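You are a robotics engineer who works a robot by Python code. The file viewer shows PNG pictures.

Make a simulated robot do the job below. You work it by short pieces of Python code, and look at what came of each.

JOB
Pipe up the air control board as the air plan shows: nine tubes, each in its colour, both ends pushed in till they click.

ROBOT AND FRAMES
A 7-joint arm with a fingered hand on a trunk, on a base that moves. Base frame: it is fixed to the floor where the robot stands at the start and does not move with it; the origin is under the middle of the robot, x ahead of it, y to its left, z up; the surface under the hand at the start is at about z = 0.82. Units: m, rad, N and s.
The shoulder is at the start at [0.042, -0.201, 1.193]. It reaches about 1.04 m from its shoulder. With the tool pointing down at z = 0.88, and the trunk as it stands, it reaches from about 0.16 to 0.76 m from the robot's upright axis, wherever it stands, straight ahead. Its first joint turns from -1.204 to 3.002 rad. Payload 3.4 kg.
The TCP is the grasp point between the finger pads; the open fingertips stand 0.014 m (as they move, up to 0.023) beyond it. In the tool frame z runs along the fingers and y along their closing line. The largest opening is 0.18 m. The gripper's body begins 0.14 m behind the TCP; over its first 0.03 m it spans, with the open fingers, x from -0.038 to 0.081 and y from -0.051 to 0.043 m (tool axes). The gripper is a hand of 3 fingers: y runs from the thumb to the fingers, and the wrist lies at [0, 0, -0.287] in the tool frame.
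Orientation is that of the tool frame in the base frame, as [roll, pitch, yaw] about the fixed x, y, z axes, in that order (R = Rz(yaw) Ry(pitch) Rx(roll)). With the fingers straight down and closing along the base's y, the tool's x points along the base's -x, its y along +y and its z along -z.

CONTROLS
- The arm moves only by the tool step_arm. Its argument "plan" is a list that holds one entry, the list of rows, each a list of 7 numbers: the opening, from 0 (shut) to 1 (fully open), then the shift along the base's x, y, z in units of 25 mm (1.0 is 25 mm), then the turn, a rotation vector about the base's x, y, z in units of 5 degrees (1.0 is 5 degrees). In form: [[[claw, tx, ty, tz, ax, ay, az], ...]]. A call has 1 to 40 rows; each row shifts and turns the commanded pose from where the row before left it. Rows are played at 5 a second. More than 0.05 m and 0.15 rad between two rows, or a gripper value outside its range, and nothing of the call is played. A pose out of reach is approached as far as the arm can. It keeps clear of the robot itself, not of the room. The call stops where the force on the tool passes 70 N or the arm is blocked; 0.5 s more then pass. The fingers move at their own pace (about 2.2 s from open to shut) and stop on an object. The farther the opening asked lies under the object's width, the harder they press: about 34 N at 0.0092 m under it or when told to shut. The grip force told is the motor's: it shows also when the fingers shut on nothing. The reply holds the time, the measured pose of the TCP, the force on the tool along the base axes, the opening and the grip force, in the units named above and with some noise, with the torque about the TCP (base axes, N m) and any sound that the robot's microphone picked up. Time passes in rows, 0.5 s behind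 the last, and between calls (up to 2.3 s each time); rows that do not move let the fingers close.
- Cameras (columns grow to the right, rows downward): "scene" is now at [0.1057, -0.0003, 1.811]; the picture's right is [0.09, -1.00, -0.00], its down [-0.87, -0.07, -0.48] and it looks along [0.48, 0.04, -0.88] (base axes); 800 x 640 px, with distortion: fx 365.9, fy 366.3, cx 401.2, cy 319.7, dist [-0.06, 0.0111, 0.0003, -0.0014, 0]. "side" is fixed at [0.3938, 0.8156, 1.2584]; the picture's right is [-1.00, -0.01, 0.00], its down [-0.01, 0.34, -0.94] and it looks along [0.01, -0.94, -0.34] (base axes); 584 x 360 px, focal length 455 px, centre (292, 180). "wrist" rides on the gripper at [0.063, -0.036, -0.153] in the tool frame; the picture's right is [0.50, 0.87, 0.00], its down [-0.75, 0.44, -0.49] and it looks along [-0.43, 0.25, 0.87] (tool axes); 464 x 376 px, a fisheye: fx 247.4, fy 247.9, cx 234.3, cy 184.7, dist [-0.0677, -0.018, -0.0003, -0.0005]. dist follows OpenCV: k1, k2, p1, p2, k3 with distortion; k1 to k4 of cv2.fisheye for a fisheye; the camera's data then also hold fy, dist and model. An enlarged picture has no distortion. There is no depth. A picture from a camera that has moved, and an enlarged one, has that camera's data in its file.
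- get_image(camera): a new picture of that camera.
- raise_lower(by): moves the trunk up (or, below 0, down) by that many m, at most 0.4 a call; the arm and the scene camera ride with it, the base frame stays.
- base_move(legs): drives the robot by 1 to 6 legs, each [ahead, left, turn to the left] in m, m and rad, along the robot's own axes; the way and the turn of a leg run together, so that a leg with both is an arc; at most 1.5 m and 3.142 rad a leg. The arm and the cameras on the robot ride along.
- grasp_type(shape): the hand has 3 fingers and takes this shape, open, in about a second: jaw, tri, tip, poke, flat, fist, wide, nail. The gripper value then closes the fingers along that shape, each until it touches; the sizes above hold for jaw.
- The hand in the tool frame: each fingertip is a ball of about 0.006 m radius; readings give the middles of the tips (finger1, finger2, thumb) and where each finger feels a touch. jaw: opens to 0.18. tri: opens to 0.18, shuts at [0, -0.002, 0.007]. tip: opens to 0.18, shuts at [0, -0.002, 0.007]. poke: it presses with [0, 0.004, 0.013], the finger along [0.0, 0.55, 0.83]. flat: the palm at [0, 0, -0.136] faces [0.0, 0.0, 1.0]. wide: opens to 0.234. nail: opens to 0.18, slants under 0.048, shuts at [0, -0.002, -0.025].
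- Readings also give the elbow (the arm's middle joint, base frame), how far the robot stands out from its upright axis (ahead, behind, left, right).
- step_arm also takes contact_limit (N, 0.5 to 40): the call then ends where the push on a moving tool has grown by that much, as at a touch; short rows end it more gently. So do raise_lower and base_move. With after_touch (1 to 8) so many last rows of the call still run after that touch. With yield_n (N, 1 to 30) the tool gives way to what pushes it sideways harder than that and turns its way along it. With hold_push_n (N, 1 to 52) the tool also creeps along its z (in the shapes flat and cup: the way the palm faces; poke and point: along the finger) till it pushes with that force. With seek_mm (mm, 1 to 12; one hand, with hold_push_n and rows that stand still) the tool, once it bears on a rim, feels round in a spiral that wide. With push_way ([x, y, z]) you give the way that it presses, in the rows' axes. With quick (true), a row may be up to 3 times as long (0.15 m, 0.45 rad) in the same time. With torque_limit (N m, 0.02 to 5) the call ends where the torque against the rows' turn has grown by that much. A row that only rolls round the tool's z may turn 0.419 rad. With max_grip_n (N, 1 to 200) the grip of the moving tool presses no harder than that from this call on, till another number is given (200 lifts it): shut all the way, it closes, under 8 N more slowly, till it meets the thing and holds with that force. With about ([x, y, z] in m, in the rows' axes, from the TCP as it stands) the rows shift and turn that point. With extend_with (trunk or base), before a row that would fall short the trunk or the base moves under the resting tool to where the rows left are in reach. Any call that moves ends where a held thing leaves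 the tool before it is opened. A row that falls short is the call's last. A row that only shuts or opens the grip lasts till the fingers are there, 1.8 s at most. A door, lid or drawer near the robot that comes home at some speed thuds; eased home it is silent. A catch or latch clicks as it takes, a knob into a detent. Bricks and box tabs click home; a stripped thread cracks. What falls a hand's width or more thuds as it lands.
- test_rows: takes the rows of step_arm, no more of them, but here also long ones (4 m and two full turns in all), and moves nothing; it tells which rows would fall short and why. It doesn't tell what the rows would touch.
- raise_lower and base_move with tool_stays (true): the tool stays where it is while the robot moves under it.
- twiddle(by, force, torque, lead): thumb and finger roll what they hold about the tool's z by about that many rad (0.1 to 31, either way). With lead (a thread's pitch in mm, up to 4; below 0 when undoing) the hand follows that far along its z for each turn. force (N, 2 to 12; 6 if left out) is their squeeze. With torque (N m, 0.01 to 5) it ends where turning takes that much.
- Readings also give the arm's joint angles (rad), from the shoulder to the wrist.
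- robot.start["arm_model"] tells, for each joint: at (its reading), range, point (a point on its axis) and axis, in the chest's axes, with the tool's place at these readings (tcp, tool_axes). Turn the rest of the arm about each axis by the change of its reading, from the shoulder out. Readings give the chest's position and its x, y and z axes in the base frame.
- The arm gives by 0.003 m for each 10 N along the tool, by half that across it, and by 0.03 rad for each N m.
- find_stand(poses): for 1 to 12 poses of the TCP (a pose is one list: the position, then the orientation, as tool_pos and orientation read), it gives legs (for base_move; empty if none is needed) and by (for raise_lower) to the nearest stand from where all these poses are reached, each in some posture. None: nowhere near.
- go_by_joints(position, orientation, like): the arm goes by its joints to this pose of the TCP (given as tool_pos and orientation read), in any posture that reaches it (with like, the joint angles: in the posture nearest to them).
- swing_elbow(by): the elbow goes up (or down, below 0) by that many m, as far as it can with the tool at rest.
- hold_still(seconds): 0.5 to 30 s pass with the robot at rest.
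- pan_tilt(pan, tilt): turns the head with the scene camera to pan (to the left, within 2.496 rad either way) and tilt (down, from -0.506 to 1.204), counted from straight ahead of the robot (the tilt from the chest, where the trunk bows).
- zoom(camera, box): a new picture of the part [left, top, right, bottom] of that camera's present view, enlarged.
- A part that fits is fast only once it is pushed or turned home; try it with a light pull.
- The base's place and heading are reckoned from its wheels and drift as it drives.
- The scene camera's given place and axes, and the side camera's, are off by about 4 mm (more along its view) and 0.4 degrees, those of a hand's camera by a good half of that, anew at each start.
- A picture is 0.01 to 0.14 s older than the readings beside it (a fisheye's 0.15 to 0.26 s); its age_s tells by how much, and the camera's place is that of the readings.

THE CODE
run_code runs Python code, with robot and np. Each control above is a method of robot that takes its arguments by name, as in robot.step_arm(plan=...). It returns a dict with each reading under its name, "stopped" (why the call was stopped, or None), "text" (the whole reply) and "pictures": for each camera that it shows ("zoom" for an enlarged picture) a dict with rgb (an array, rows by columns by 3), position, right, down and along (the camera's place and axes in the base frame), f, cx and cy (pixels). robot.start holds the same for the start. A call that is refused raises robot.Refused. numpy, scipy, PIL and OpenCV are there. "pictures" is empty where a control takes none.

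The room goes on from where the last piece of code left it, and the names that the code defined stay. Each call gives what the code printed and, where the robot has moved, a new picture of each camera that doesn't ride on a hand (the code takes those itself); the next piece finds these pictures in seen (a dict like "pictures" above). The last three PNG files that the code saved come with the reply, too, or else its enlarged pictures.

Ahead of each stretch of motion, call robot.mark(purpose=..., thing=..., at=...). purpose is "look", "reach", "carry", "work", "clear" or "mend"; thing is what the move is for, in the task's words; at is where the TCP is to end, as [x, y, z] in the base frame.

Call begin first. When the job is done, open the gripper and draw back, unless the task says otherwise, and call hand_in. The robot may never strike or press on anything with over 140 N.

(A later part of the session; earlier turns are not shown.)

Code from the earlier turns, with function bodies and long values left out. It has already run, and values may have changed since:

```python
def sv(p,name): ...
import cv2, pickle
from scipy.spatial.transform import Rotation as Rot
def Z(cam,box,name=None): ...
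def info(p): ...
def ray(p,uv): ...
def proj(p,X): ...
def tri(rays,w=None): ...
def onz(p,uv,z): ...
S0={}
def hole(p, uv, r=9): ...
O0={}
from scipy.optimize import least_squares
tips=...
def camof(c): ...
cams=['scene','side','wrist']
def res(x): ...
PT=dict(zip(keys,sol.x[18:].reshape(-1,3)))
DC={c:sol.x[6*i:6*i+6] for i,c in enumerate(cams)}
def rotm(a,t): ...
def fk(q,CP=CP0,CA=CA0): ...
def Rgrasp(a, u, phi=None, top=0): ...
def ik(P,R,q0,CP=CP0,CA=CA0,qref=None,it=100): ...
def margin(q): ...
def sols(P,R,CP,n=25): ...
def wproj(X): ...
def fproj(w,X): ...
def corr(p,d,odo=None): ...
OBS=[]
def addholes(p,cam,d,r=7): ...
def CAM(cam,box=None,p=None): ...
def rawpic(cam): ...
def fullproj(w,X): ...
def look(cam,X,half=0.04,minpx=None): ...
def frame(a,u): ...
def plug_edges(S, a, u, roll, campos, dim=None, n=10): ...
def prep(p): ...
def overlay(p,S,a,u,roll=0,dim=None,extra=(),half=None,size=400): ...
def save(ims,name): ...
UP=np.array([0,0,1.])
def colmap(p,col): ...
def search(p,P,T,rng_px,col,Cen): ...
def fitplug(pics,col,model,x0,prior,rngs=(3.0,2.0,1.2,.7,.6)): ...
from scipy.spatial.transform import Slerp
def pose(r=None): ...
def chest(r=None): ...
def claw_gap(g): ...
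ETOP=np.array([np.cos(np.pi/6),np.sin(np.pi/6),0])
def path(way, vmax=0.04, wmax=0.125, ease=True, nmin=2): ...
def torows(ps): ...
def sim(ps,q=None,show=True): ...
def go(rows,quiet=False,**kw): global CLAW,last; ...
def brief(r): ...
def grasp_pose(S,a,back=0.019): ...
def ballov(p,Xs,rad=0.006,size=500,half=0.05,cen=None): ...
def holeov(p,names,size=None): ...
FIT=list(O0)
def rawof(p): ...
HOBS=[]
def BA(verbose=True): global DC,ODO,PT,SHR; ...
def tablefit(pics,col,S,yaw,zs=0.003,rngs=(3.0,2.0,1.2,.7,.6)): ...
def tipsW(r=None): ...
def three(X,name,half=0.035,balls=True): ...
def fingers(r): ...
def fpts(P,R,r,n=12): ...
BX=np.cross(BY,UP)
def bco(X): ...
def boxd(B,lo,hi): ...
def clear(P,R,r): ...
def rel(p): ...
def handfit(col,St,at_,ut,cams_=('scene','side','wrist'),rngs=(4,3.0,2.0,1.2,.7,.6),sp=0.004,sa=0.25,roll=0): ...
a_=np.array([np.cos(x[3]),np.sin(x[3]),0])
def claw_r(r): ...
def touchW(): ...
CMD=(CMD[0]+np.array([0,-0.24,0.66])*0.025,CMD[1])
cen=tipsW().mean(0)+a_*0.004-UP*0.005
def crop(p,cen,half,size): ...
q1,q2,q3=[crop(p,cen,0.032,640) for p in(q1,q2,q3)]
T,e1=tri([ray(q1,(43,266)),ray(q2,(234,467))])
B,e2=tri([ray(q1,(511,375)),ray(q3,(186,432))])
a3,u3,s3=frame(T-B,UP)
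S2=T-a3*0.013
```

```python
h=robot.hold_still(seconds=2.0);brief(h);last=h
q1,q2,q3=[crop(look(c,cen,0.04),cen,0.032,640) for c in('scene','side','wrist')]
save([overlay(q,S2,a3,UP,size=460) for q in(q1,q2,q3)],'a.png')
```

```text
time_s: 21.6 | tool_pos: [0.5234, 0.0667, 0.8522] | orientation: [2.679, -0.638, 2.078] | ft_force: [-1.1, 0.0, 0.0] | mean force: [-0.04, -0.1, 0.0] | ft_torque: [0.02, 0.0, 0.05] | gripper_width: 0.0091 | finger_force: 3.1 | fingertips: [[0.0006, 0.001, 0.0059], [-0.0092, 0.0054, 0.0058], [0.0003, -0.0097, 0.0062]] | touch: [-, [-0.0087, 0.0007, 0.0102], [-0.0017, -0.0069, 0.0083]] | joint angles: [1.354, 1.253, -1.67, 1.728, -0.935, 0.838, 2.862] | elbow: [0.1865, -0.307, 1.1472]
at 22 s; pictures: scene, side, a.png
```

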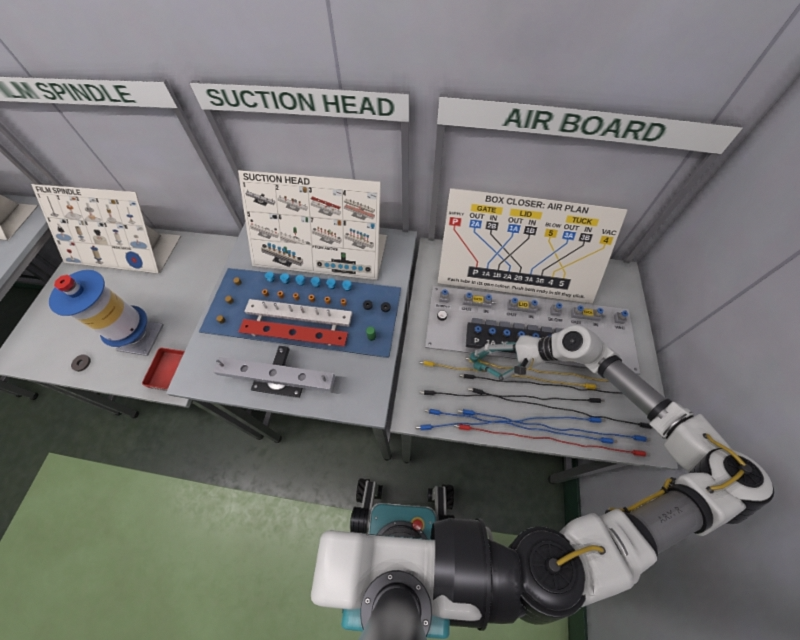

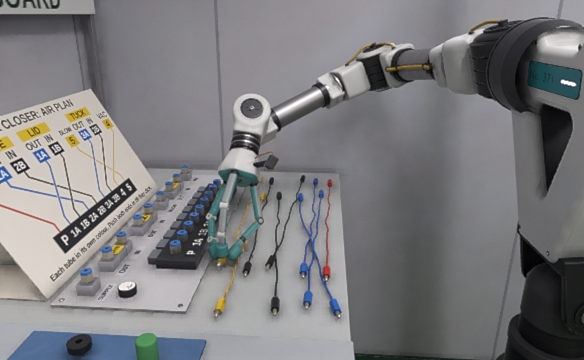

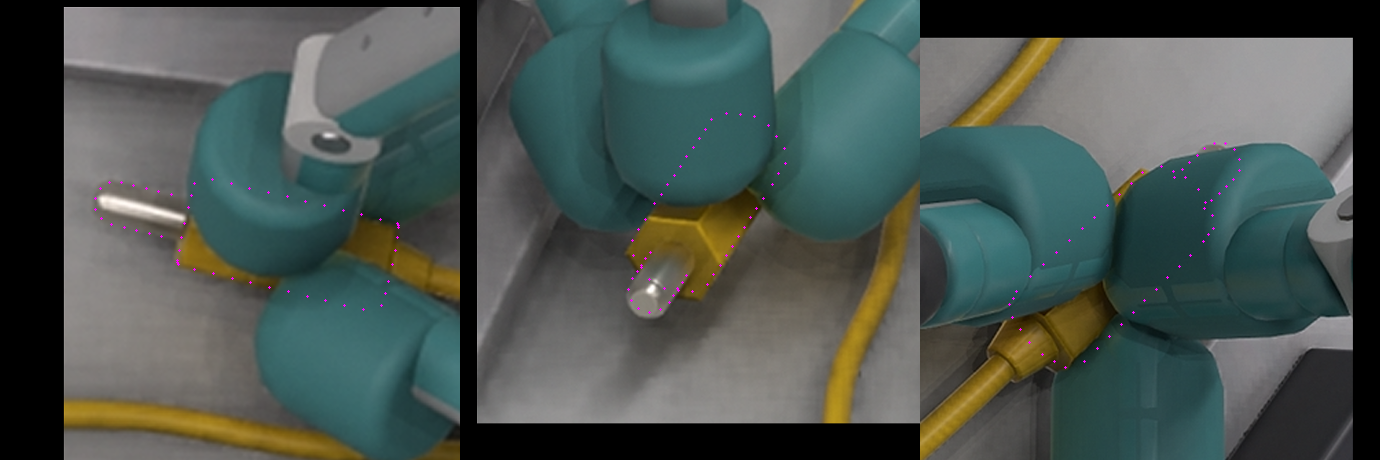

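```python
P,R=pose()
H=dict(S=R.T@(S2-P),a=R.T@a3,u=R.T@u3)
def hand_for(tip,a,u):
    # tool pose that puts the held plug's stem tip at tip, its axis along a
    A=np.array(frame(a,u)).T;B=np.array(frame(H['a'],H['u'])).T;R=A@B.T
    return np.array(tip)-R@(H['S']+H['a']*0.013),R
DOWN=-UP
Ph,Rh=hand_for(PT['5']+UP*0.010,DOWN,-BX)
sl=Slerp([0,1],Rot.from_matrix([CMD[1],Rh]))
way=[(CMD[0],CMD[1],0),(np.array([0.52,0.02,0.89]),sl(0.15).as_matrix(),0),(np.array([0.52,-0.19,0.92]),sl(0.85).as_matrix(),0),(Ph,Rh,0)]
ps=path(way,vmax=0.028,wmax=0.11);rows=torows(ps);print(len(rows));sim(ps)
def lowest(ps,r=0.011):
    for P,R,c in ps:
        F=np.concatenate(fpts(P,R,r));B=bco(F);tip=P+R@(H['S']+H['a']*0.013)
        print(tip.round(3),'fingers: table',round(F[:,2].min()-0.8213,3),'manifold',round(boxd(B,[-0.0443,-0.364,-0.05],[0.018,0.028,-0.021]).min(),3),'fit',round(min(np.linalg.norm(F-PT[k],axis=1).min() for k in FIT),3))
lowest(ps)
```

```text
23
True [ 1.37  1.26 -1.67  1.71 -0.95  0.88  2.84] elbow [ 0.18 -0.31  1.15] wrist [ 0.49 -0.13  1.07]
True [ 1.42  1.27 -1.66  1.72 -1.01  0.93  2.83] elbow [ 0.18 -0.31  1.16] wrist [ 0.49 -0.13  1.09]
True [ 1.46  1.29 -1.65  1.73 -1.06  0.99  2.8 ] elbow [ 0.18 -0.31  1.16] wrist [ 0.49 -0.14  1.11]
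True [ 1.5   1.3  -1.64  1.74 -1.12  1.04  2.76] elbow [ 0.18 -0.31  1.17] wrist [ 0.48 -0.14  1.13]
True [ 1.53  1.31 -1.63  1.75 -1.18  1.07  2.72] elbow [ 0.17 -0.32  1.17] wrist [ 0.48 -0.14  1.14]
True [ 1.55  1.32 -1.63  1.76 -1.23  1.11  2.67] elbow [ 0.17 -0.32  1.18] wrist [ 0.48 -0.14  1.15]
True [ 1.57  1.33 -1.62  1.77 -1.29  1.13  2.62] elbow [ 0.16 -0.32  1.18] wrist [ 0.47 -0.14  1.16]
True [ 1.59  1.35 -1.62  1.79 -1.34  1.15  2.57] elbow [ 0.16 -0.32  1.18] wrist [ 0.47 -0.14  1.17]
True [ 1.61  1.36 -1.61  1.81 -1.4   1.17  2.52] elbow [ 0.15 -0.32  1.19] wrist [ 0.46 -0.14  1.17]
True [ 1.62  1.38 -1.61  1.84 -1.45  1.18  2.46] elbow [ 0.15 -0.33  1.19] wrist [ 0.45 -0.14  1.18]
True [ 1.64  1.4  -1.6   1.87 -1.51  1.18  2.4 ] elbow [ 0.14 -0.33  1.19] wrist [ 0.44 -0.14  1.18]
True [ 1.65  1.43 -1.6   1.89 -1.56  1.18  2.34] elbow [ 0.13 -0.33  1.19] wrist [ 0.43 -0.14  1.18]
True [ 1.65  1.46 -1.6   1.92 -1.62  1.17  2.27] elbow [ 0.12 -0.33  1.19] wrist [ 0.42 -0.14  1.18]
True [ 1.66  1.49 -1.6   1.95 -1.67  1.16  2.2 ] elbow [ 0.1  -0.33  1.19] wrist [ 0.41 -0.15  1.18]
True [ 1.66  1.53 -1.6   1.97 -1.72  1.13  2.12] elbow [ 0.09 -0.34  1.19] wrist [ 0.4  -0.15  1.18]
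True [ 1.65  1.56 -1.6   2.   -1.77  1.1   2.04] elbow [ 0.08 -0.34  1.19] wrist [ 0.38 -0.16  1.17]
True [ 1.65  1.61 -1.61  2.02 -1.81  1.05  1.95] elbow [ 0.06 -0.34  1.19] wrist [ 0.37 -0.17  1.17]
True [ 1.64  1.65 -1.61  2.03 -1.85  1.    1.86] elbow [ 0.04 -0.34  1.19] wrist [ 0.36 -0.18  1.16]
True [ 1.63  1.69 -1.62  2.03 -1.88  0.93  1.76] elbow [ 0.03 -0.34  1.19] wrist [ 0.35 -0.19  1.15]
True [ 1.62  1.7  -1.64  1.98 -1.9   0.86  1.66] elbow [ 0.03 -0.34  1.19] wrist [ 0.35 -0.21  1.14]
True [ 1.61  1.68 -1.66  1.92 -1.9   0.77  1.54] elbow [ 0.03 -0.34  1.19] wrist [ 0.36 -0.23  1.13]
True [ 1.6   1.67 -1.67  1.85 -1.88  0.7   1.45] elbow [ 0.04 -0.34  1.19] wrist [ 0.37 -0.24  1.12]
True [ 1.6   1.66 -1.68  1.83 -1.88  0.67  1.4 ] elbow [ 0.04 -0.34  1.19] wrist [ 0.38 -0.25  1.12]
[0.527 0.098 0.841] fingers: table 0.023 manifold 0.013 fit 0.047
[0.526 0.092 0.846] fingers: table 0.029 manifold 0.017 fit 0.049
[0.524 0.079 0.857] fingers: table 0.041 manifold 0.03 fit 0.054
[0.522 0.064 0.867] fingers: table 0.052 manifold 0.042 fit 0.058
[0.521 0.048 0.872] fingers: table 0.059 manifold 0.049 fit 0.06
[0.52  0.033 0.874] fingers: table 0.063 manifold 0.052 fit 0.064
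[0.519 0.018 0.876] fingers: table 0.066 manifold 0.054 fit 0.07
[0.519 0.003 0.878] fingers: table 0.069 manifold 0.057 fit 0.074
[ 0.518 -0.012  0.879] fingers: table 0.073 manifold 0.06 fit 0.076
[ 0.518 -0.027  0.88 ] fingers: table 0.076 manifold 0.062 fit 0.078
[ 0.518 -0.043  0.881] fingers: table 0.078 manifold 0.064 fit 0.08
[ 0.519 -0.058  0.882] fingers: table 0.081 manifold 0.067 fit 0.083
[ 0.519 -0.074  0.883] fingers: table 0.083 manifold 0.068 fit 0.082
[ 0.52  -0.09   0.883] fingers: table 0.086 manifold 0.069 fit 0.082
[ 0.52  -0.106  0.884] fingers: table 0.087 manifold 0.07 fit 0.084
[ 0.521 -0.123  0.884] fingers: table 0.087 manifold 0.071 fit 0.083
[ 0.522 -0.141  0.885] fingers: table 0.087 manifold 0.071 fit 0.082
[ 0.524 -0.159  0.885] fingers: table 0.087 manifold 0.072 fit 0.084
[ 0.525 -0.177  0.885] fingers: table 0.087 manifold 0.071 fit 0.082
[ 0.529 -0.197  0.885] fingers: table 0.086 manifold 0.068 fit 0.08
[ 0.543 -0.219  0.883] fingers: table 0.085 manifold 0.061 fit 0.069
[ 0.565 -0.241  0.881] fingers: table 0.081 manifold 0.056 fit 0.054
[ 0.582 -0.259  0.879] fingers: table 0.077 manifold 0.052 fit 0.04
[ 0.59  -0.267  0.879] fingers: table 0.075 manifold 0.05 fit 0.034
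at 22 s; pictures: none, as the robot has not moved
```

```python
robot.mark(purpose='carry',thing='yellow tube, left plug to port 5',at=Ph.round(4).tolist())
r=go(rows);CMD=(Ph.copy(),Rh.copy());print(pose()[0]-CMD[0],Rot.from_matrix(pose()[1]@Rh.T).as_rotvec())
def views(cen,half=0.035,size=640,cams_=('scene','side','wrist')):
    return [crop(look(c,cen,half+0.006),np.array(cen),half,size) for c in cams_]
P,R=pose();Sx=P+R@H['S'];ax=R@H['a']
V=views(PT['5']+UP*0.022)
save([overlay(q,Sx,ax,R@H['u'],size=460,extra=[PT['5']],half=0.04) for q in V],'a.png')
```

```text
time_s: 23.8 | tool_pos: [0.5219, -0.0265, 0.9006] | orientation: [2.717, -0.114, 2.489] | ft_force: [0.3, -0.5, 0.1] | ft_torque: [-0.01, 0.02, 0.04] | gripper_width: 0.0 | finger_force: 0.1 | fingertips: [[0.0027, 0.0018, 0.0072], [-0.007, 0.0042, 0.0082], [0.0002, -0.0071, 0.0085]] | joint angles: [1.553, 1.33, -1.587, 1.787, -1.314, 1.15, 2.627] | elbow: [0.1674, -0.3166, 1.1796] | joints allow a turn about the tool's z of: [0.349, -5.585] | heard: thud | stopped in row 9: the held thing left the tool; the commanded pose is now the measured one
[-0.05649303  0.23870603 -0.01188698] [ 0.92922283  0.72717279 -0.90440001]
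at 24 s; pictures: scene, side, a.png
```

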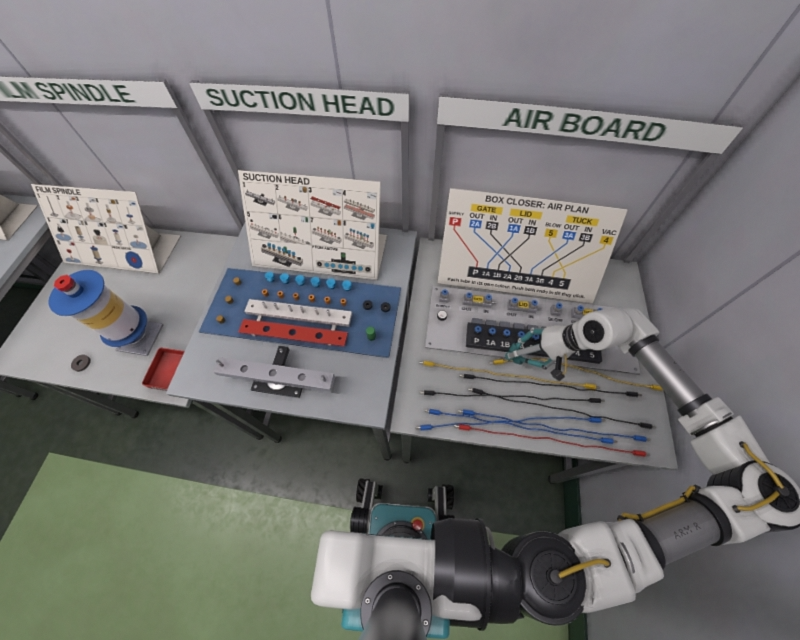

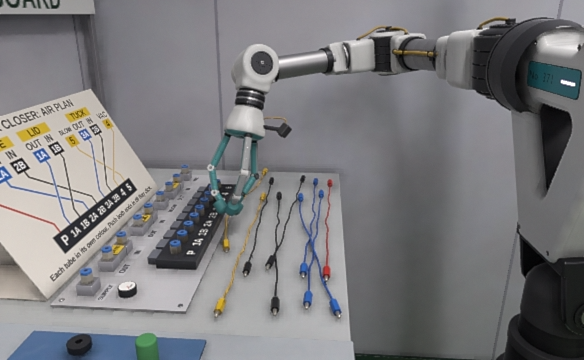

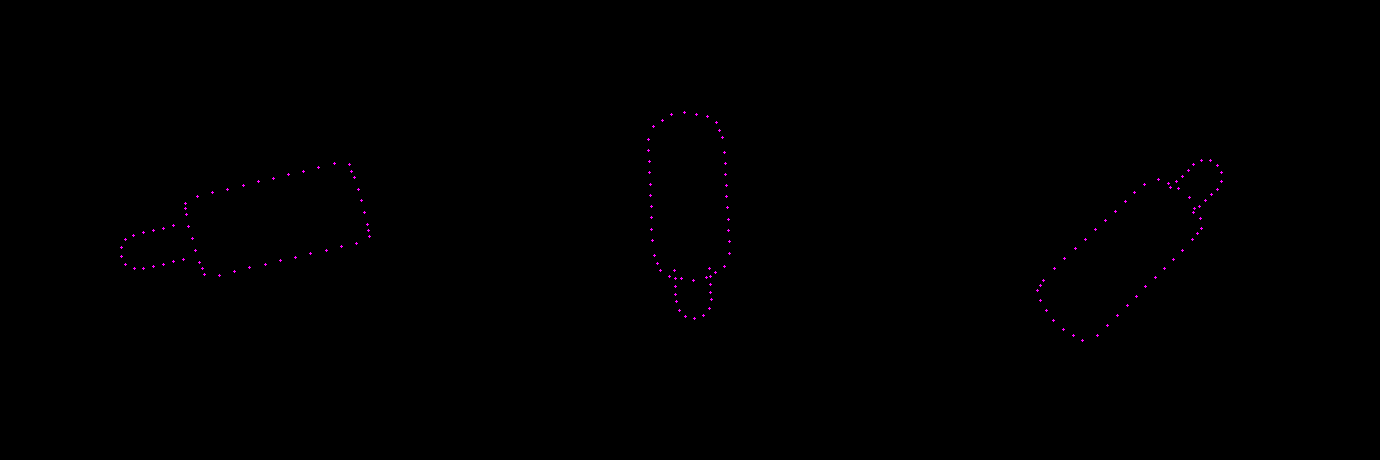

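```python
CMD=pose();CLAW=0
sv(look('scene',[0.5,-0.02,0.83],0.14),'a.png');sv(look('scene',[0.47,-0.36,0.83],0.16),'b.png');sv(rawpic('wrist'),'c.png')
```

```text
at 24 s; pictures: a.png, b.png, c.png
```

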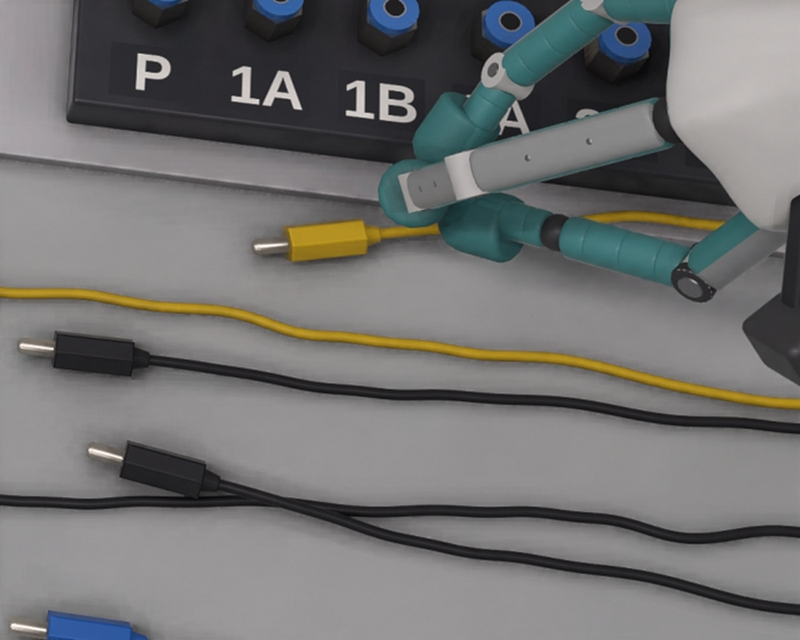

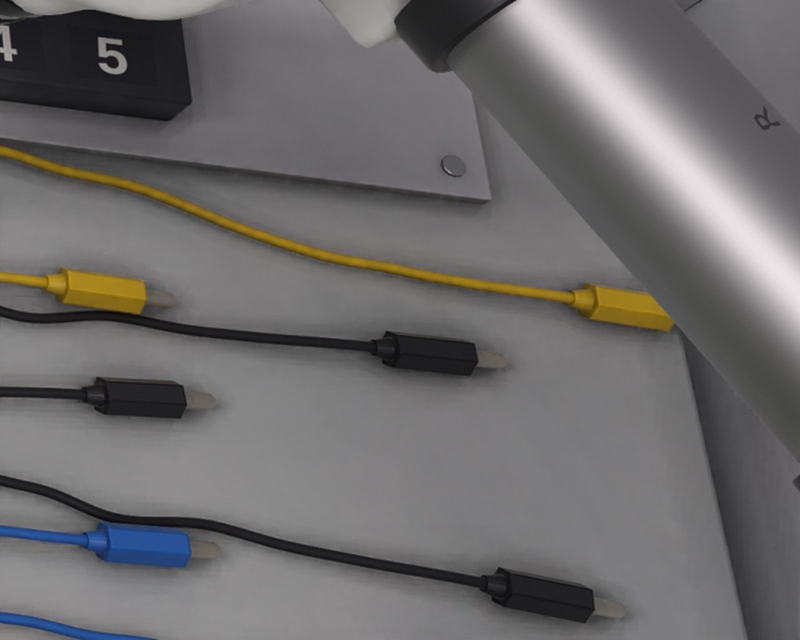

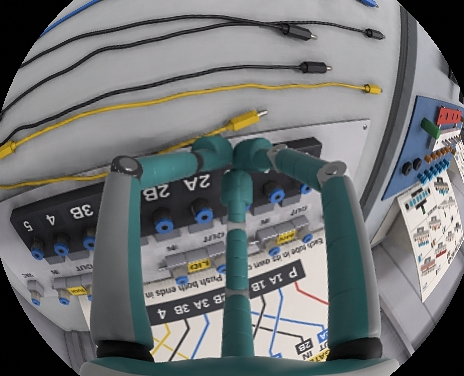

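```python
pr=look('scene',[0.47,-0.36,0.83],0.16)
Sx=onz(pr,(672,313),0.8275);Bx=onz(pr,(572,298),0.8275);d=Sx-Bx;print(Sx,np.arctan2(d[1],d[0]))
pics=[look('scene',Sx),look('side',Sx)]
x,e,n,ims=tablefit(pics,'Y',Sx,np.arctan2(d[1],d[0]),zs=0.0005);print(x.round(4),e,n);save(ims,'a.png')
S_=x[:3].copy();a_=np.array([np.cos(x[3]),np.sin(x[3]),0])
PINCH=np.array([0,0,0.007])-ETOP*0.0062
PHI=np.radians(43)
G,RG=grasp_pose(S_,a_,0.020);print(G)
P,R=CMD
PRE=G-RG[:,2]*0.035+UP*0.008
sl=Slerp([0,1],Rot.from_matrix([R,RG]));print(Rot.from_matrix(RG@R.T).as_rotvec())
ps=path([(P,R,0),(np.array([0.5,-0.15,0.93]),sl(0.4).as_matrix(),0.1),(PRE-RG[:,2]*0.04+UP*0.02,sl(0.9).as_matrix(),0.25),(PRE,RG,0.25)],wmax=0.14)
rows=torows(ps);print(len(rows));sim(ps);print(robot.test_rows(plan=[rows])['text'])
```

```text
[ 0.47948581 -0.46537633  0.8275    ] -1.6611706165302906
[ 4.7900e-01 -4.6240e-01  8.2840e-01 -1.6697e+00 -1.3000e-03 -4.1000e-03] 0.1 [28, 37]
[ 0.48105931 -0.4416003   0.83766258]
[-0.49013272  0.64346324  2.69493727]
23
True [ 1.55  1.31 -1.59  1.73 -1.28  1.2   2.54] elbow [ 0.17 -0.32  1.18] wrist [ 0.48 -0.14  1.16]
True [ 1.57  1.29 -1.58  1.67 -1.25  1.29  2.41] elbow [ 0.18 -0.31  1.18] wrist [ 0.5  -0.15  1.17]
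True [ 1.58  1.25 -1.58  1.6  -1.24  1.39  2.27] elbow [ 0.19 -0.31  1.18] wrist [ 0.52 -0.16  1.18]
True [ 1.6   1.22 -1.58  1.53 -1.23  1.49  2.14] elbow [ 0.21 -0.3   1.18] wrist [ 0.53 -0.16  1.19]
True [ 1.62  1.18 -1.59  1.46 -1.24  1.59  2.01] elbow [ 0.22 -0.3   1.19] wrist [ 0.55 -0.17  1.19]
True [ 1.63  1.14 -1.6   1.4  -1.26  1.68  1.87] elbow [ 0.23 -0.29  1.19] wrist [ 0.57 -0.17  1.2 ]
True [ 1.65  1.11 -1.61  1.34 -1.29  1.76  1.74] elbow [ 0.24 -0.28  1.19] wrist [ 0.58 -0.17  1.2 ]
True [ 1.67  1.08 -1.62  1.28 -1.33  1.83  1.6 ] elbow [ 0.25 -0.28  1.19] wrist [ 0.59 -0.17  1.2 ]
True [ 1.68  1.05 -1.64  1.24 -1.38  1.89  1.47] elbow [ 0.26 -0.27  1.2 ] wrist [ 0.6  -0.17  1.2 ]
True [ 1.69  1.02 -1.66  1.21 -1.44  1.93  1.33] elbow [ 0.27 -0.26  1.2 ] wrist [ 0.61 -0.17  1.19]
True [ 1.71  1.01 -1.69  1.18 -1.5   1.97  1.18] elbow [ 0.27 -0.26  1.2 ] wrist [ 0.62 -0.17  1.19]
True [ 1.73  1.   -1.72  1.17 -1.57  1.99  1.04] elbow [ 0.28 -0.26  1.21] wrist [ 0.62 -0.17  1.19]
True [ 1.74  1.   -1.74  1.16 -1.64  2.    0.89] elbow [ 0.28 -0.26  1.21] wrist [ 0.62 -0.17  1.18]
True [ 1.76  1.   -1.77  1.17 -1.71  2.    0.75] elbow [ 0.27 -0.26  1.21] wrist [ 0.62 -0.17  1.17]
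True [ 1.78  1.02 -1.8   1.19 -1.78  1.98  0.62] elbow [ 0.27 -0.26  1.21] wrist [ 0.61 -0.18  1.17]
True [ 1.79  1.04 -1.83  1.22 -1.85  1.96  0.49] elbow [ 0.26 -0.27  1.22] wrist [ 0.6  -0.18  1.16]
True [ 1.81  1.06 -1.86  1.26 -1.92  1.93  0.37] elbow [ 0.25 -0.27  1.22] wrist [ 0.59 -0.19  1.15]
True [ 1.83  1.1  -1.89  1.31 -1.99  1.89  0.26] elbow [ 0.24 -0.28  1.22] wrist [ 0.58 -0.19  1.14]
True [ 1.84  1.13 -1.92  1.36 -2.05  1.85  0.16] elbow [ 0.23 -0.29  1.22] wrist [ 0.57 -0.2   1.13]
True [ 1.86  1.18 -1.94  1.43 -2.12  1.81  0.06] elbow [ 0.22 -0.3   1.22] wrist [ 0.55 -0.2   1.12]
True [ 1.85  1.22 -1.97  1.49 -2.19  1.74 -0.02] elbow [ 0.2  -0.3   1.21] wrist [ 0.53 -0.2   1.1 ]
True [ 1.83  1.24 -2.    1.52 -2.24  1.67 -0.06] elbow [ 0.19 -0.31  1.21] wrist [ 0.51 -0.21  1.08]
True [ 1.82  1.25 -2.01  1.54 -2.26  1.64 -0.08] elbow [ 0.19 -0.31  1.2 ] wrist [ 0.5  -0.21  1.07]
every row is in reach
fingertips at the last pose, as now bent (base frame): [[0.482, -0.424, 0.868], [0.476, -0.418, 0.862], [0.489, -0.42, 0.862]]
at 24 s; pictures: scene, side, a.png
```

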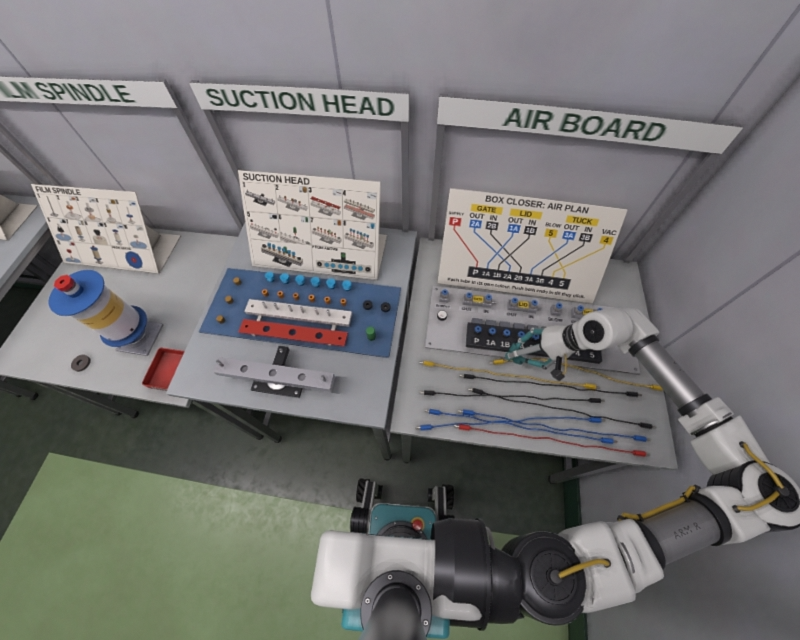

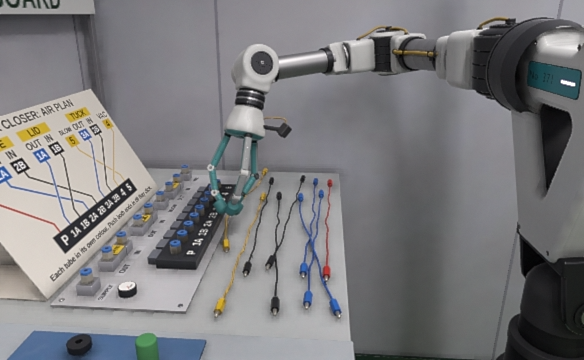

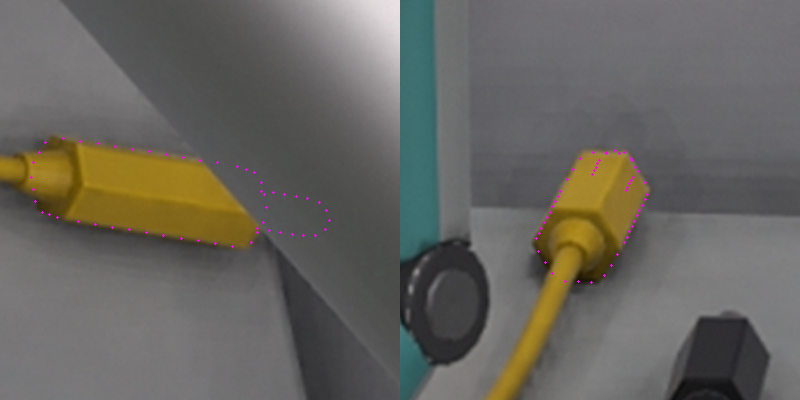

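```python
def toward(Rm,zdir,frac):
    z=Rm[:,2];zd=np.array(zdir,float)/np.linalg.norm(zdir);ax=np.cross(z,zd);an=np.arctan2(np.linalg.norm(ax),z@zd)
    return rotm(ax/np.linalg.norm(ax),an*frac)@Rm
way=[(P,R,0),(np.array([0.5,-0.14,0.93]),toward(sl(0.35).as_matrix(),DOWN,0.5),0.1),(np.array([0.49,-0.28,0.93]),toward(sl(0.68).as_matrix(),DOWN,0.45),0.2),(PRE-RG[:,2]*0.025+UP*0.01,sl(0.95).as_matrix(),0.25),(PRE,RG,0.25)]
ps=path(way,wmax=0.14);rows=torows(ps);print(len(rows));sim(ps)
robot.mark(purpose='reach',thing='yellow tube, right plug',at=G.round(4).tolist())
r=go(rows);CMD=(PRE.copy(),RG.copy());print(pose()[0]-CMD[0],Rot.from_matrix(pose()[1]@RG.T).as_rotvec())
def camtool():
    P,R=pose();return (R.T@(rawpic('wrist')['position']-P)).round(4)
print(camtool())
V=views(S_-a_*0.025+UP*0.01,0.05)
save([overlay(q,S_,a_,UP,size=460,half=0.06,extra=tipsW()) for q in V],'a.png')
```

```text
23
True [ 1.56  1.32 -1.58  1.74 -1.29  1.19  2.54] elbow [ 0.17 -0.32  1.18] wrist [ 0.48 -0.14  1.17]
True [ 1.57  1.3  -1.58  1.7  -1.29  1.28  2.43] elbow [ 0.18 -0.31  1.18] wrist [ 0.49 -0.15  1.18]
True [ 1.6   1.27 -1.58  1.65 -1.29  1.37  2.3 ] elbow [ 0.18 -0.31  1.18] wrist [ 0.5  -0.15  1.19]
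True [ 1.62  1.25 -1.58  1.6  -1.3   1.46  2.17] elbow [ 0.19 -0.31  1.19] wrist [ 0.52 -0.16  1.19]
True [ 1.64  1.23 -1.58  1.56 -1.32  1.55  2.04] elbow [ 0.2  -0.3   1.19] wrist [ 0.53 -0.16  1.2 ]
True [ 1.66  1.21 -1.58  1.53 -1.36  1.62  1.91] elbow [ 0.21 -0.3   1.19] wrist [ 0.54 -0.16  1.21]
True [ 1.68  1.19 -1.59  1.5  -1.4   1.68  1.78] elbow [ 0.21 -0.3   1.2 ] wrist [ 0.54 -0.16  1.21]
True [ 1.69  1.18 -1.6   1.48 -1.44  1.73  1.65] elbow [ 0.22 -0.3   1.2 ] wrist [ 0.55 -0.16  1.21]
True [ 1.7   1.17 -1.61  1.44 -1.47  1.77  1.49] elbow [ 0.22 -0.3   1.2 ] wrist [ 0.55 -0.17  1.21]
True [ 1.71  1.17 -1.62  1.41 -1.51  1.8   1.32] elbow [ 0.22 -0.29  1.2 ] wrist [ 0.56 -0.18  1.21]
True [ 1.72  1.17 -1.63  1.38 -1.55  1.83  1.16] elbow [ 0.22 -0.29  1.2 ] wrist [ 0.56 -0.19  1.21]
True [ 1.73  1.18 -1.64  1.36 -1.6   1.85  0.99] elbow [ 0.22 -0.3   1.2 ] wrist [ 0.56 -0.2   1.21]
True [ 1.74  1.18 -1.65  1.35 -1.65  1.86  0.83] elbow [ 0.22 -0.3   1.21] wrist [ 0.56 -0.21  1.21]
True [ 1.76  1.19 -1.67  1.34 -1.7   1.86  0.67] elbow [ 0.21 -0.3   1.21] wrist [ 0.56 -0.21  1.2 ]
True [ 1.77  1.19 -1.69  1.34 -1.75  1.86  0.54] elbow [ 0.21 -0.3   1.21] wrist [ 0.56 -0.22  1.2 ]
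True [ 1.78  1.18 -1.71  1.34 -1.83  1.87  0.43] elbow [ 0.22 -0.3   1.21] wrist [ 0.56 -0.21  1.19]
True [ 1.78  1.18 -1.74  1.36 -1.9   1.87  0.32] elbow [ 0.22 -0.3   1.21] wrist [ 0.56 -0.21  1.18]
True [ 1.79  1.18 -1.77  1.38 -1.98  1.86  0.23] elbow [ 0.22 -0.3   1.21] wrist [ 0.56 -0.2   1.16]
True [ 1.79  1.19 -1.81  1.41 -2.05  1.84  0.14] elbow [ 0.21 -0.3   1.21] wrist [ 0.55 -0.2   1.14]
True [ 1.78  1.2  -1.84  1.45 -2.13  1.8   0.06] elbow [ 0.21 -0.3   1.21] wrist [ 0.54 -0.2   1.12]
True [ 1.78  1.22 -1.88  1.49 -2.21  1.76 -0.02] elbow [ 0.2 -0.3  1.2] wrist [ 0.53 -0.2   1.1 ]
True [ 1.76  1.25 -1.91  1.53 -2.26  1.7  -0.07] elbow [ 0.19 -0.31  1.2 ] wrist [ 0.51 -0.2   1.08]
True [ 1.75  1.27 -1.92  1.54 -2.29  1.66 -0.09] elbow [ 0.19 -0.31  1.19] wrist [ 0.5  -0.21  1.07]
time_s: 29.8 | tool_pos: [0.4833, -0.4145, 0.8714] | orientation: [2.645, -0.684, -0.97] | ft_force: [-0.1, -0.1, 0.5] | ft_torque: [-0.02, -0.03, 0.04] | gripper_width: 0.0435 | finger_force: 0.1 | fingertips: [[0.025, 0.0149, 0.008], [-0.0246, 0.0155, 0.0079], [0.0006, -0.0288, 0.008]] | joint angles: [1.731, 1.271, -1.887, 1.559, -2.297, 1.686, -0.091] | elbow: [0.188, -0.3053, 1.195] | joints allow a turn about the tool's z of: [3.142, -2.967]
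[-0.00028703  0.00162803  0.00186747] [-0.00037124  0.00389696 -0.00558029]
[ 0.0639 -0.0377 -0.1518]
at 30 s; pictures: scene, side, a.png
```

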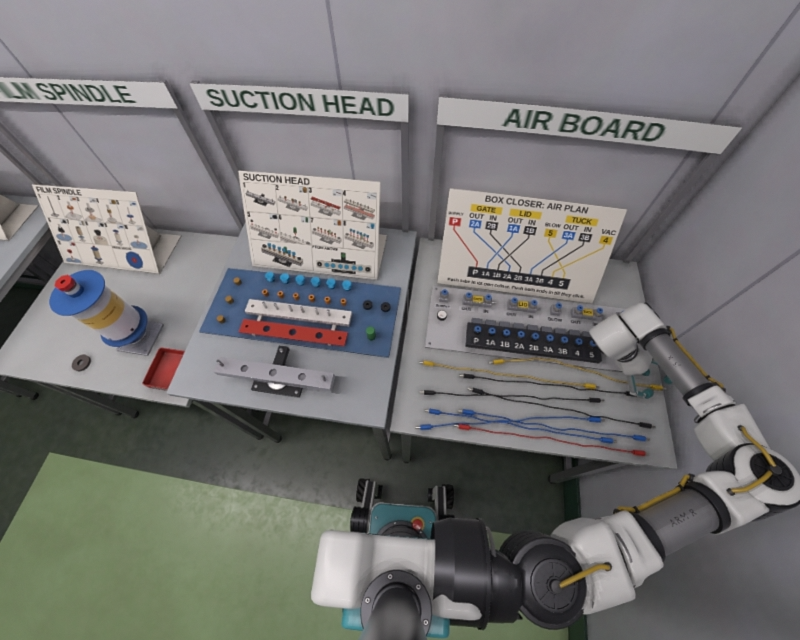

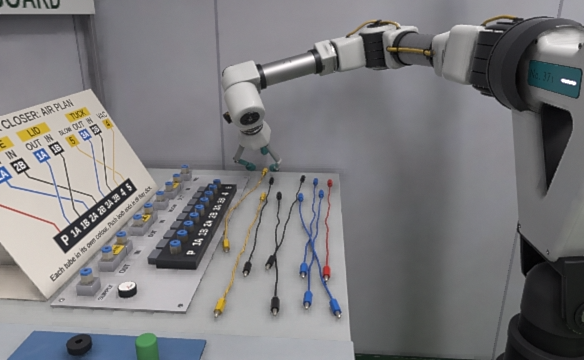

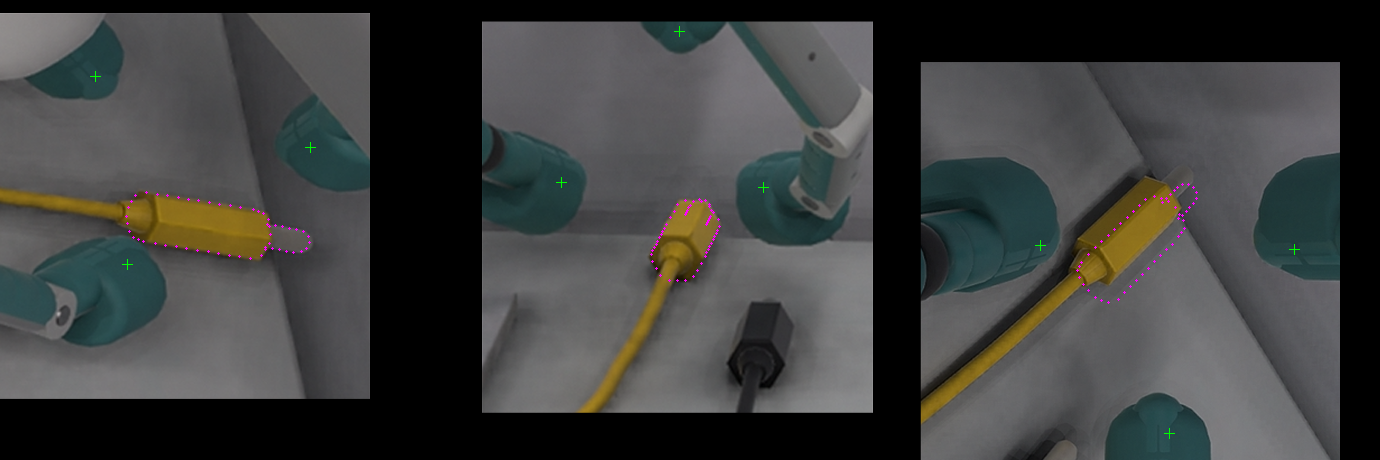

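```python
w=rawpic('wrist');P,R=pose()
print((R.T@np.c_[w['right'],w['down'],w['along']]).round(4).tolist())
samples=[(pose(robot.start),S0['w1']['position']),((HOBS[0][0],HOBS[0][1]),HOBS[0][3]['position']),((P,R),w['position'])]
A=np.concatenate([np.c_[Rr,np.eye(3)] for (Pp,Rr),c in samples]);b=np.concatenate([c-Pp for (Pp,Rr),c in samples])
s,res_,rk,sv_=np.linalg.lstsq(A,b,rcond=None);print(s.round(4),(A@s-b).round(4),sv_)
FT=tipsW();pf2=[look('wrist',X,0.018) for X in FT];save([p['rgb'] for p in pf2],'a.png')
for p,X in zip(pf2,FT): print(proj(p,X),0.006*p['f']/((X-p['position'])@p['along']))
ps3=look('side',FT[1:].mean(0),0.05);save([cv2.resize(ps3['rgb'],None,fx=2,fy=2,interpolation=cv2.INTER_CUBIC)],'b.png')
print(proj(ps3,FT)*2,0.012*ps3['f']/((FT[1]-ps3['position'])@ps3['along']))
sv(w,'c.png')
```

```text
[[0.4993, -0.7535, -0.4278], [0.8664, 0.4346, 0.2459], [0.0005, -0.4935, 0.8698]]
[ 0.0634 -0.0354 -0.153   0.0018  0.     -0.0014] [-0.0008 -0.0011  0.0001  0.001   0.0005 -0.     -0.0003  0.0006 -0.0001] [2.40639418 2.0081959  1.9553986  1.47526821 1.40255098 0.45745717]
[221.45638756 241.68801668] 60.79707937889306
[230.8453714  228.83736146] 54.05427670012792
[240.41001031 240.63624643] 60.92171850297197
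[[608.52111176 142.3383865 ]
 [726.47530521 363.42579073]
 [441.6730215  355.57608119]] 34.023575699653215
at 30 s; pictures: a.png, b.png, c.png
```

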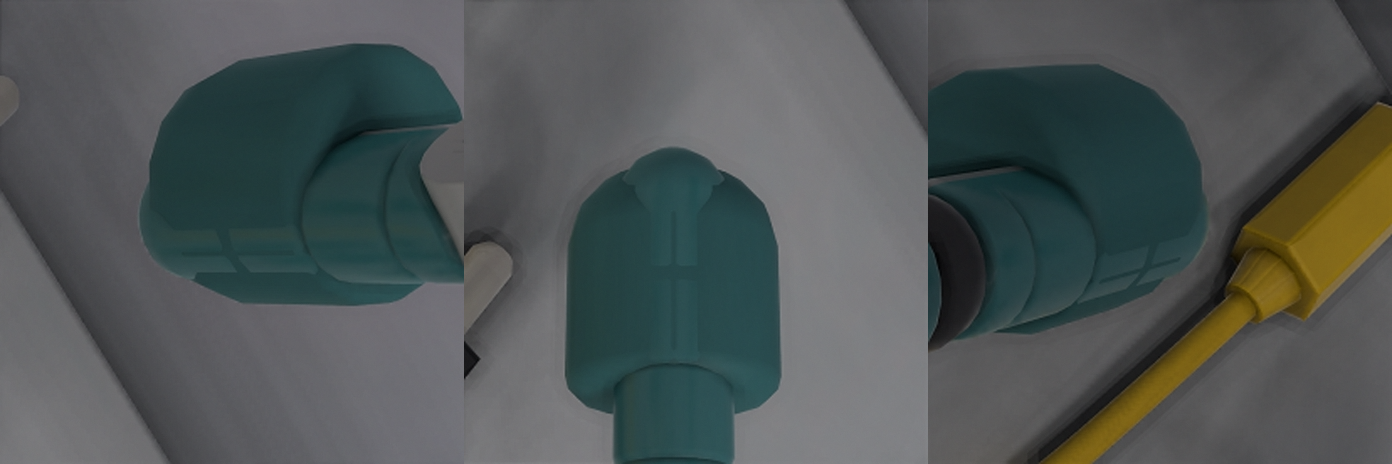

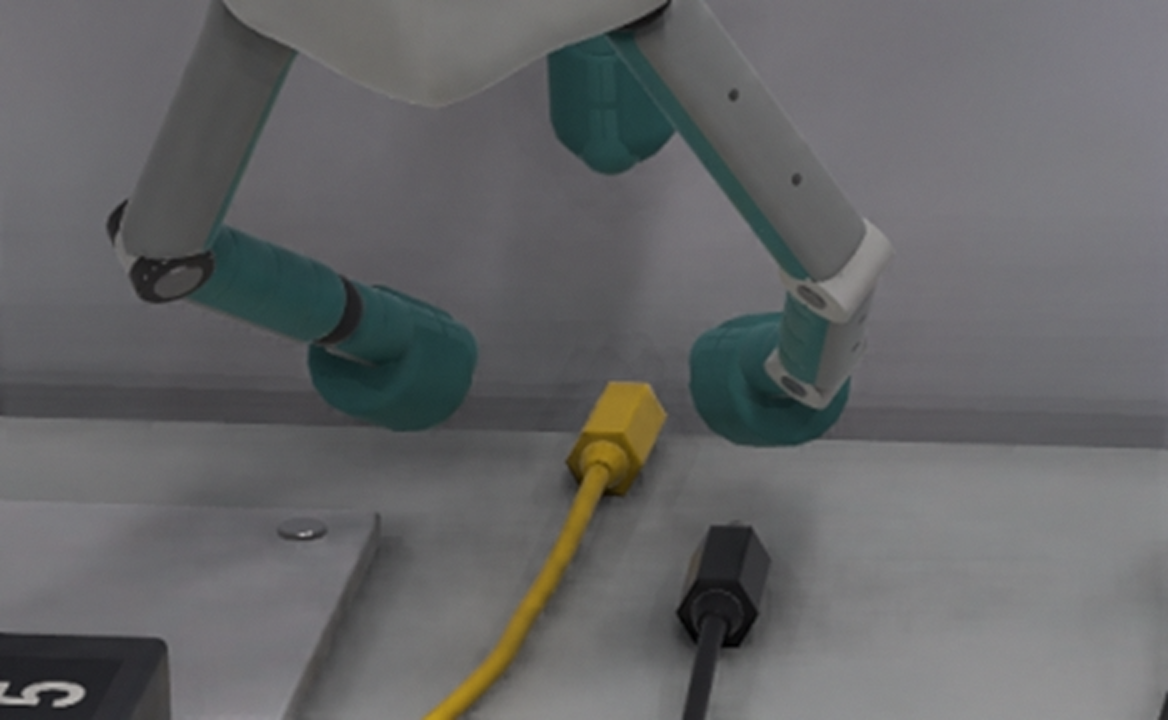

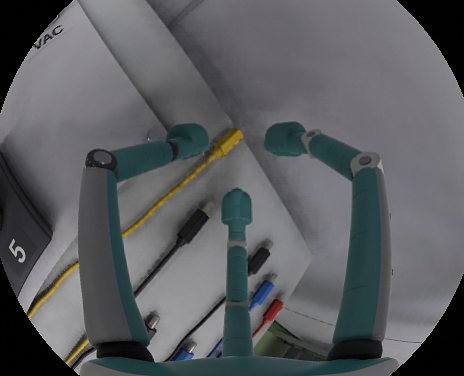

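```python
C0=np.array([0.063,-0.036,-0.153]);A0=np.array([[0.5001,-0.7539,-0.426],[0.8659,0.4353,0.2462],[-0.0003,-0.4921,0.8706]])
U,_,Vt=np.linalg.svd(A0);A0=U@Vt
def onhand(p,P,R):
    q=dict(p);q['position']=P+R@C0;q['right'],q['down'],q['along']=(R@A0).T;return q
VIEWS=[pose(robot.start),(np.array([0.4419,0.1993,1.1522]),Rot.from_euler('xyz',[3.141,-0.001,3.141]).as_matrix()),(HOBS[0][0],HOBS[0][1]),pose()]
def viewof(p): return int(np.argmin([np.linalg.norm(P+R@C0-p['position']) for P,R in VIEWS]))
P,R=pose();Ft=np.array(last['fingertips'])
for i,uv in enumerate([(200,218),(210,201),(219,218)]): HOBS.append((P,R,Ft[i],rawof(pf2[i]),np.array(uv,float),'wrist',4.))
for i,uv in ((0,(610,139)),(1,(725,365)),(2,(443,356))): HOBS.append((P,R,Ft[i],rawof(ps3),np.array(uv,float)/2,'side',2.))
pq=look('wrist',PT['scr3'],0.03);pq2=look('wrist',S_,0.03);pq3=look('scene',S_,0.04);pq4=look('side',S_,0.04)
save([pq['rgb'],pq2['rgb']],'a.png');sv(pq3,'b.png');sv(pq4,'c.png')
```

```text
at 30 s; pictures: a.png, b.png, c.png
```

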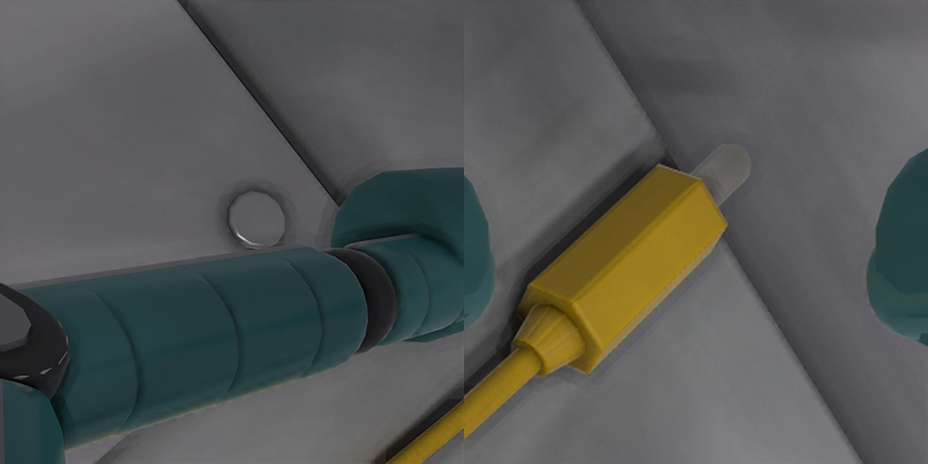

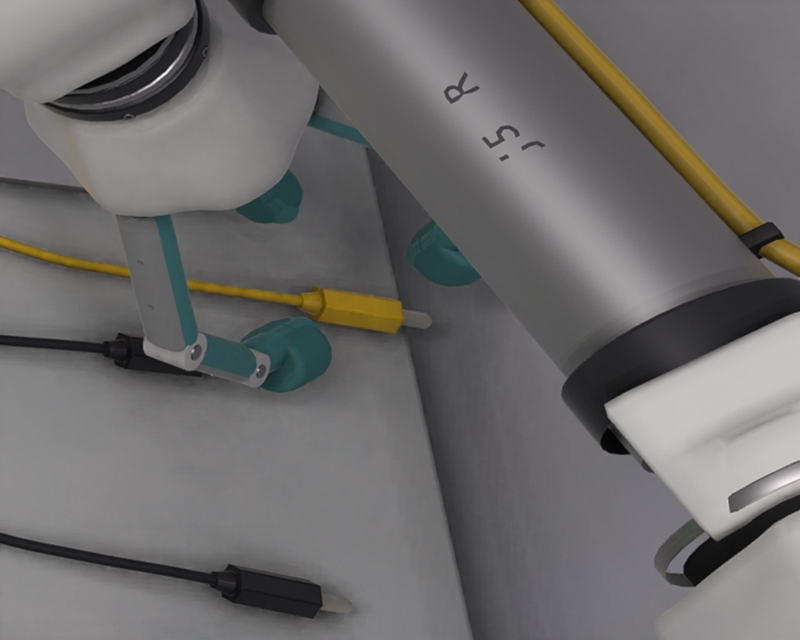

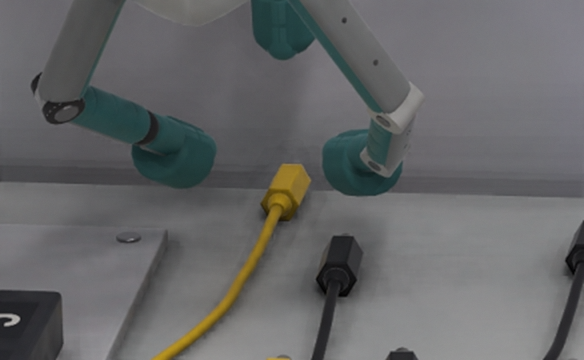

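```python
OBS.append(('scr3',rawof(pq),np.array([257.,218]),'wrist',False,3.))
PT['bootR']=S_-a_*0.034;PT['tipR']=S_+a_*0.013
OBS+= [('bootR',rawof(pq2),np.array([65.,359]),'wrist',False,3.),('bootR',rawof(pq3),np.array([303.,301]),'scene',False,1.5),('bootR',rawof(pq4),np.array([278.,207]),'side',False,1.5),
 ('tipR',rawof(pq2),np.array([276.,153]),'wrist',False,4.),('tipR',rawof(pq3),np.array([430.,321]),'scene',False,1.5)]
def BA(verbose=True):
    global PT,DC,ODO,SHR,VE
    keys=list(PT);ix={k:i for i,k in enumerate(keys)};nv=len(VIEWS);n0=22+6*nv
    vo={id(o[1]):viewof(o[1]) for o in OBS if o[3]=='wrist'}
    vh=[int(np.argmin([np.linalg.norm(P-h[0]) for P,R in VIEWS])) for h in HOBS]
    def res(x):
        D={c:x[6*i:6*i+6] for i,c in enumerate(cams)};odo=x[18:21];X=x[n0:].reshape(-1,3);r=[];cache={};ve=x[22:n0].reshape(-1,6)
        TV=[(P+e[:3],Rot.from_rotvec(e[3:]).as_matrix()@R) for (P,R),e in zip(VIEWS,ve)]
        for k,p,uv,cam,old,s in OBS:
            if id(p) not in cache:
                q=onhand(p,*TV[vo[id(p)]]) if cam=='wrist' else p
                cache[id(p)]=corr(q,D[cam],odo if (old or cam=='side') else None)
            r+=list((proj(cache[id(p)],X[ix[k]])-uv)/s)
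        for (P,R,ft,p,uv,cam,s),v in zip(HOBS,vh):
            e=np.r_[ft[:2]/np.linalg.norm(ft[:2]),0];P,R=TV[v]
            q=onhand(p,P,R) if cam=='wrist' else p
            r+=list((proj(corr(q,D[cam],odo if cam=='side' else None),P+R@(ft-e*x[21]))-uv)/s/1.5)
        for c,s in zip(cams,(1,1,.55)):
            r+=list(D[c][:3]/(0.003*s))+list(D[c][3:]/(0.005*s))
        r+=list(odo/[0.01,0.01,0.02])+[x[21]/0.001]+list((ve/[.001,.001,.001,.003,.003,.003]).ravel())
        zz=np.array([P[2] for k,P in zip(keys,X) if k in O0]); r+=list((zz-zz.mean())/0.0002)
        zz=np.array([P[2] for k,P in zip(keys,X) if (k in tips and k[:3]!='scr') or k in('bootR','tipR')]); r+=list((zz-zz.mean())/0.0005)
        return np.array(r)
    sol=least_squares(res,np.r_[np.zeros(n0),np.array([PT[k] for k in keys]).ravel()],x_scale=0.001)
    PT=dict(zip(keys,sol.x[n0:].reshape(-1,3)));DC={c:sol.x[6*i:6*i+6] for i,c in enumerate(cams)};ODO=sol.x[18:21];SHR=sol.x[21];VE=sol.x[22:n0].reshape(-1,6)
    cov=np.linalg.inv(sol.jac.T@sol.jac);sd=np.sqrt(np.diag(cov))
    print(sol.cost,len(sol.fun));print(sol.x[:18].reshape(3,6).round(4),ODO.round(4),SHR);print(VE.round(4))
    n=2*len(OBS);print(sol.fun[n-12:n+2*len(HOBS)].round(1))
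    if verbose:
        for k in ('SUP','P','VAC','5','Y1L','RR','bootR','tipR'): print(k,PT[k].round(4),sd[n0+3*ix[k]:n0+3+3*ix[k]].round(4))
BA()
def CAM(cam,box=None,p=None):
    if p is None: p=Z(cam,box)
    if cam=='wrist': p=onhand(p,*pose())
    q=corr(p,DC[cam],ODO if cam=='side' else None);q['cam']=cam
    return q
pics=[look(c,S_,0.04) for c in('scene','side','wrist')]
x,e,n,ims=tablefit(pics,'Y',S_,-1.67);print(x.round(4),e,n);save(ims,'a.png')
```

```text
25.55785753656924 389
[[ 0.0039  0.0005  0.0003  0.0046  0.0005  0.008 ]
 [ 0.0031 -0.0046  0.0005  0.0009  0.0059 -0.0013]
 [-0.0017 -0.0001 -0.0013 -0.0004 -0.0019 -0.0014]] [ 0.0006 -0.0012 -0.0023] 0.0003585584831784367
[[-0.      0.0018  0.0001  0.     -0.0015  0.0009]
 [ 0.0001 -0.0006 -0.0001 -0.0015  0.0001 -0.0004]
 [ 0.0002 -0.0006 -0.0007 -0.      0.001  -0.0006]
 [ 0.      0.0001  0.0003 -0.0005  0.0006  0.0005]]
[-0.8  0.5  1.1 -0.3 -1.1 -0.  -0.4  0.5  0.   0.2  0.1 -0.2 -1.5 -1.2
 -0.4  0.4 -1.6 -0.7  0.2 -0.  -0.3 -0.2  0.3  0.1  0.8  0.7  1.  -0.3
  0.2  0.5  0.4 -0.8  0.6 -0.6]
SUP [0.7341 0.165  0.8677] [0.0009 0.0007 0.0008]
P [0.6125 0.0661 0.8678] [0.0007 0.0006 0.0008]
VAC [ 0.698  -0.3832  0.8678] [0.001  0.0011 0.0008]
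5 [ 0.5904 -0.2687  0.8678] [0.0008 0.0009 0.0008]
Y1L [0.5223 0.1132 0.8278] [0.0008 0.0008 0.0009]
RR [ 0.2948 -0.3857  0.8279] [0.0011 0.0012 0.0009]
bootR [ 0.4829 -0.4314  0.828 ] [0.0009 0.001  0.0008]
tipR [ 0.4786 -0.4782  0.8278] [0.001  0.0012 0.0009]
[ 0.4798 -0.4648  0.8274 -1.6705  0.0065  0.0122] 0.09 [33, 37, 34]
at 30 s; pictures: a.png
```

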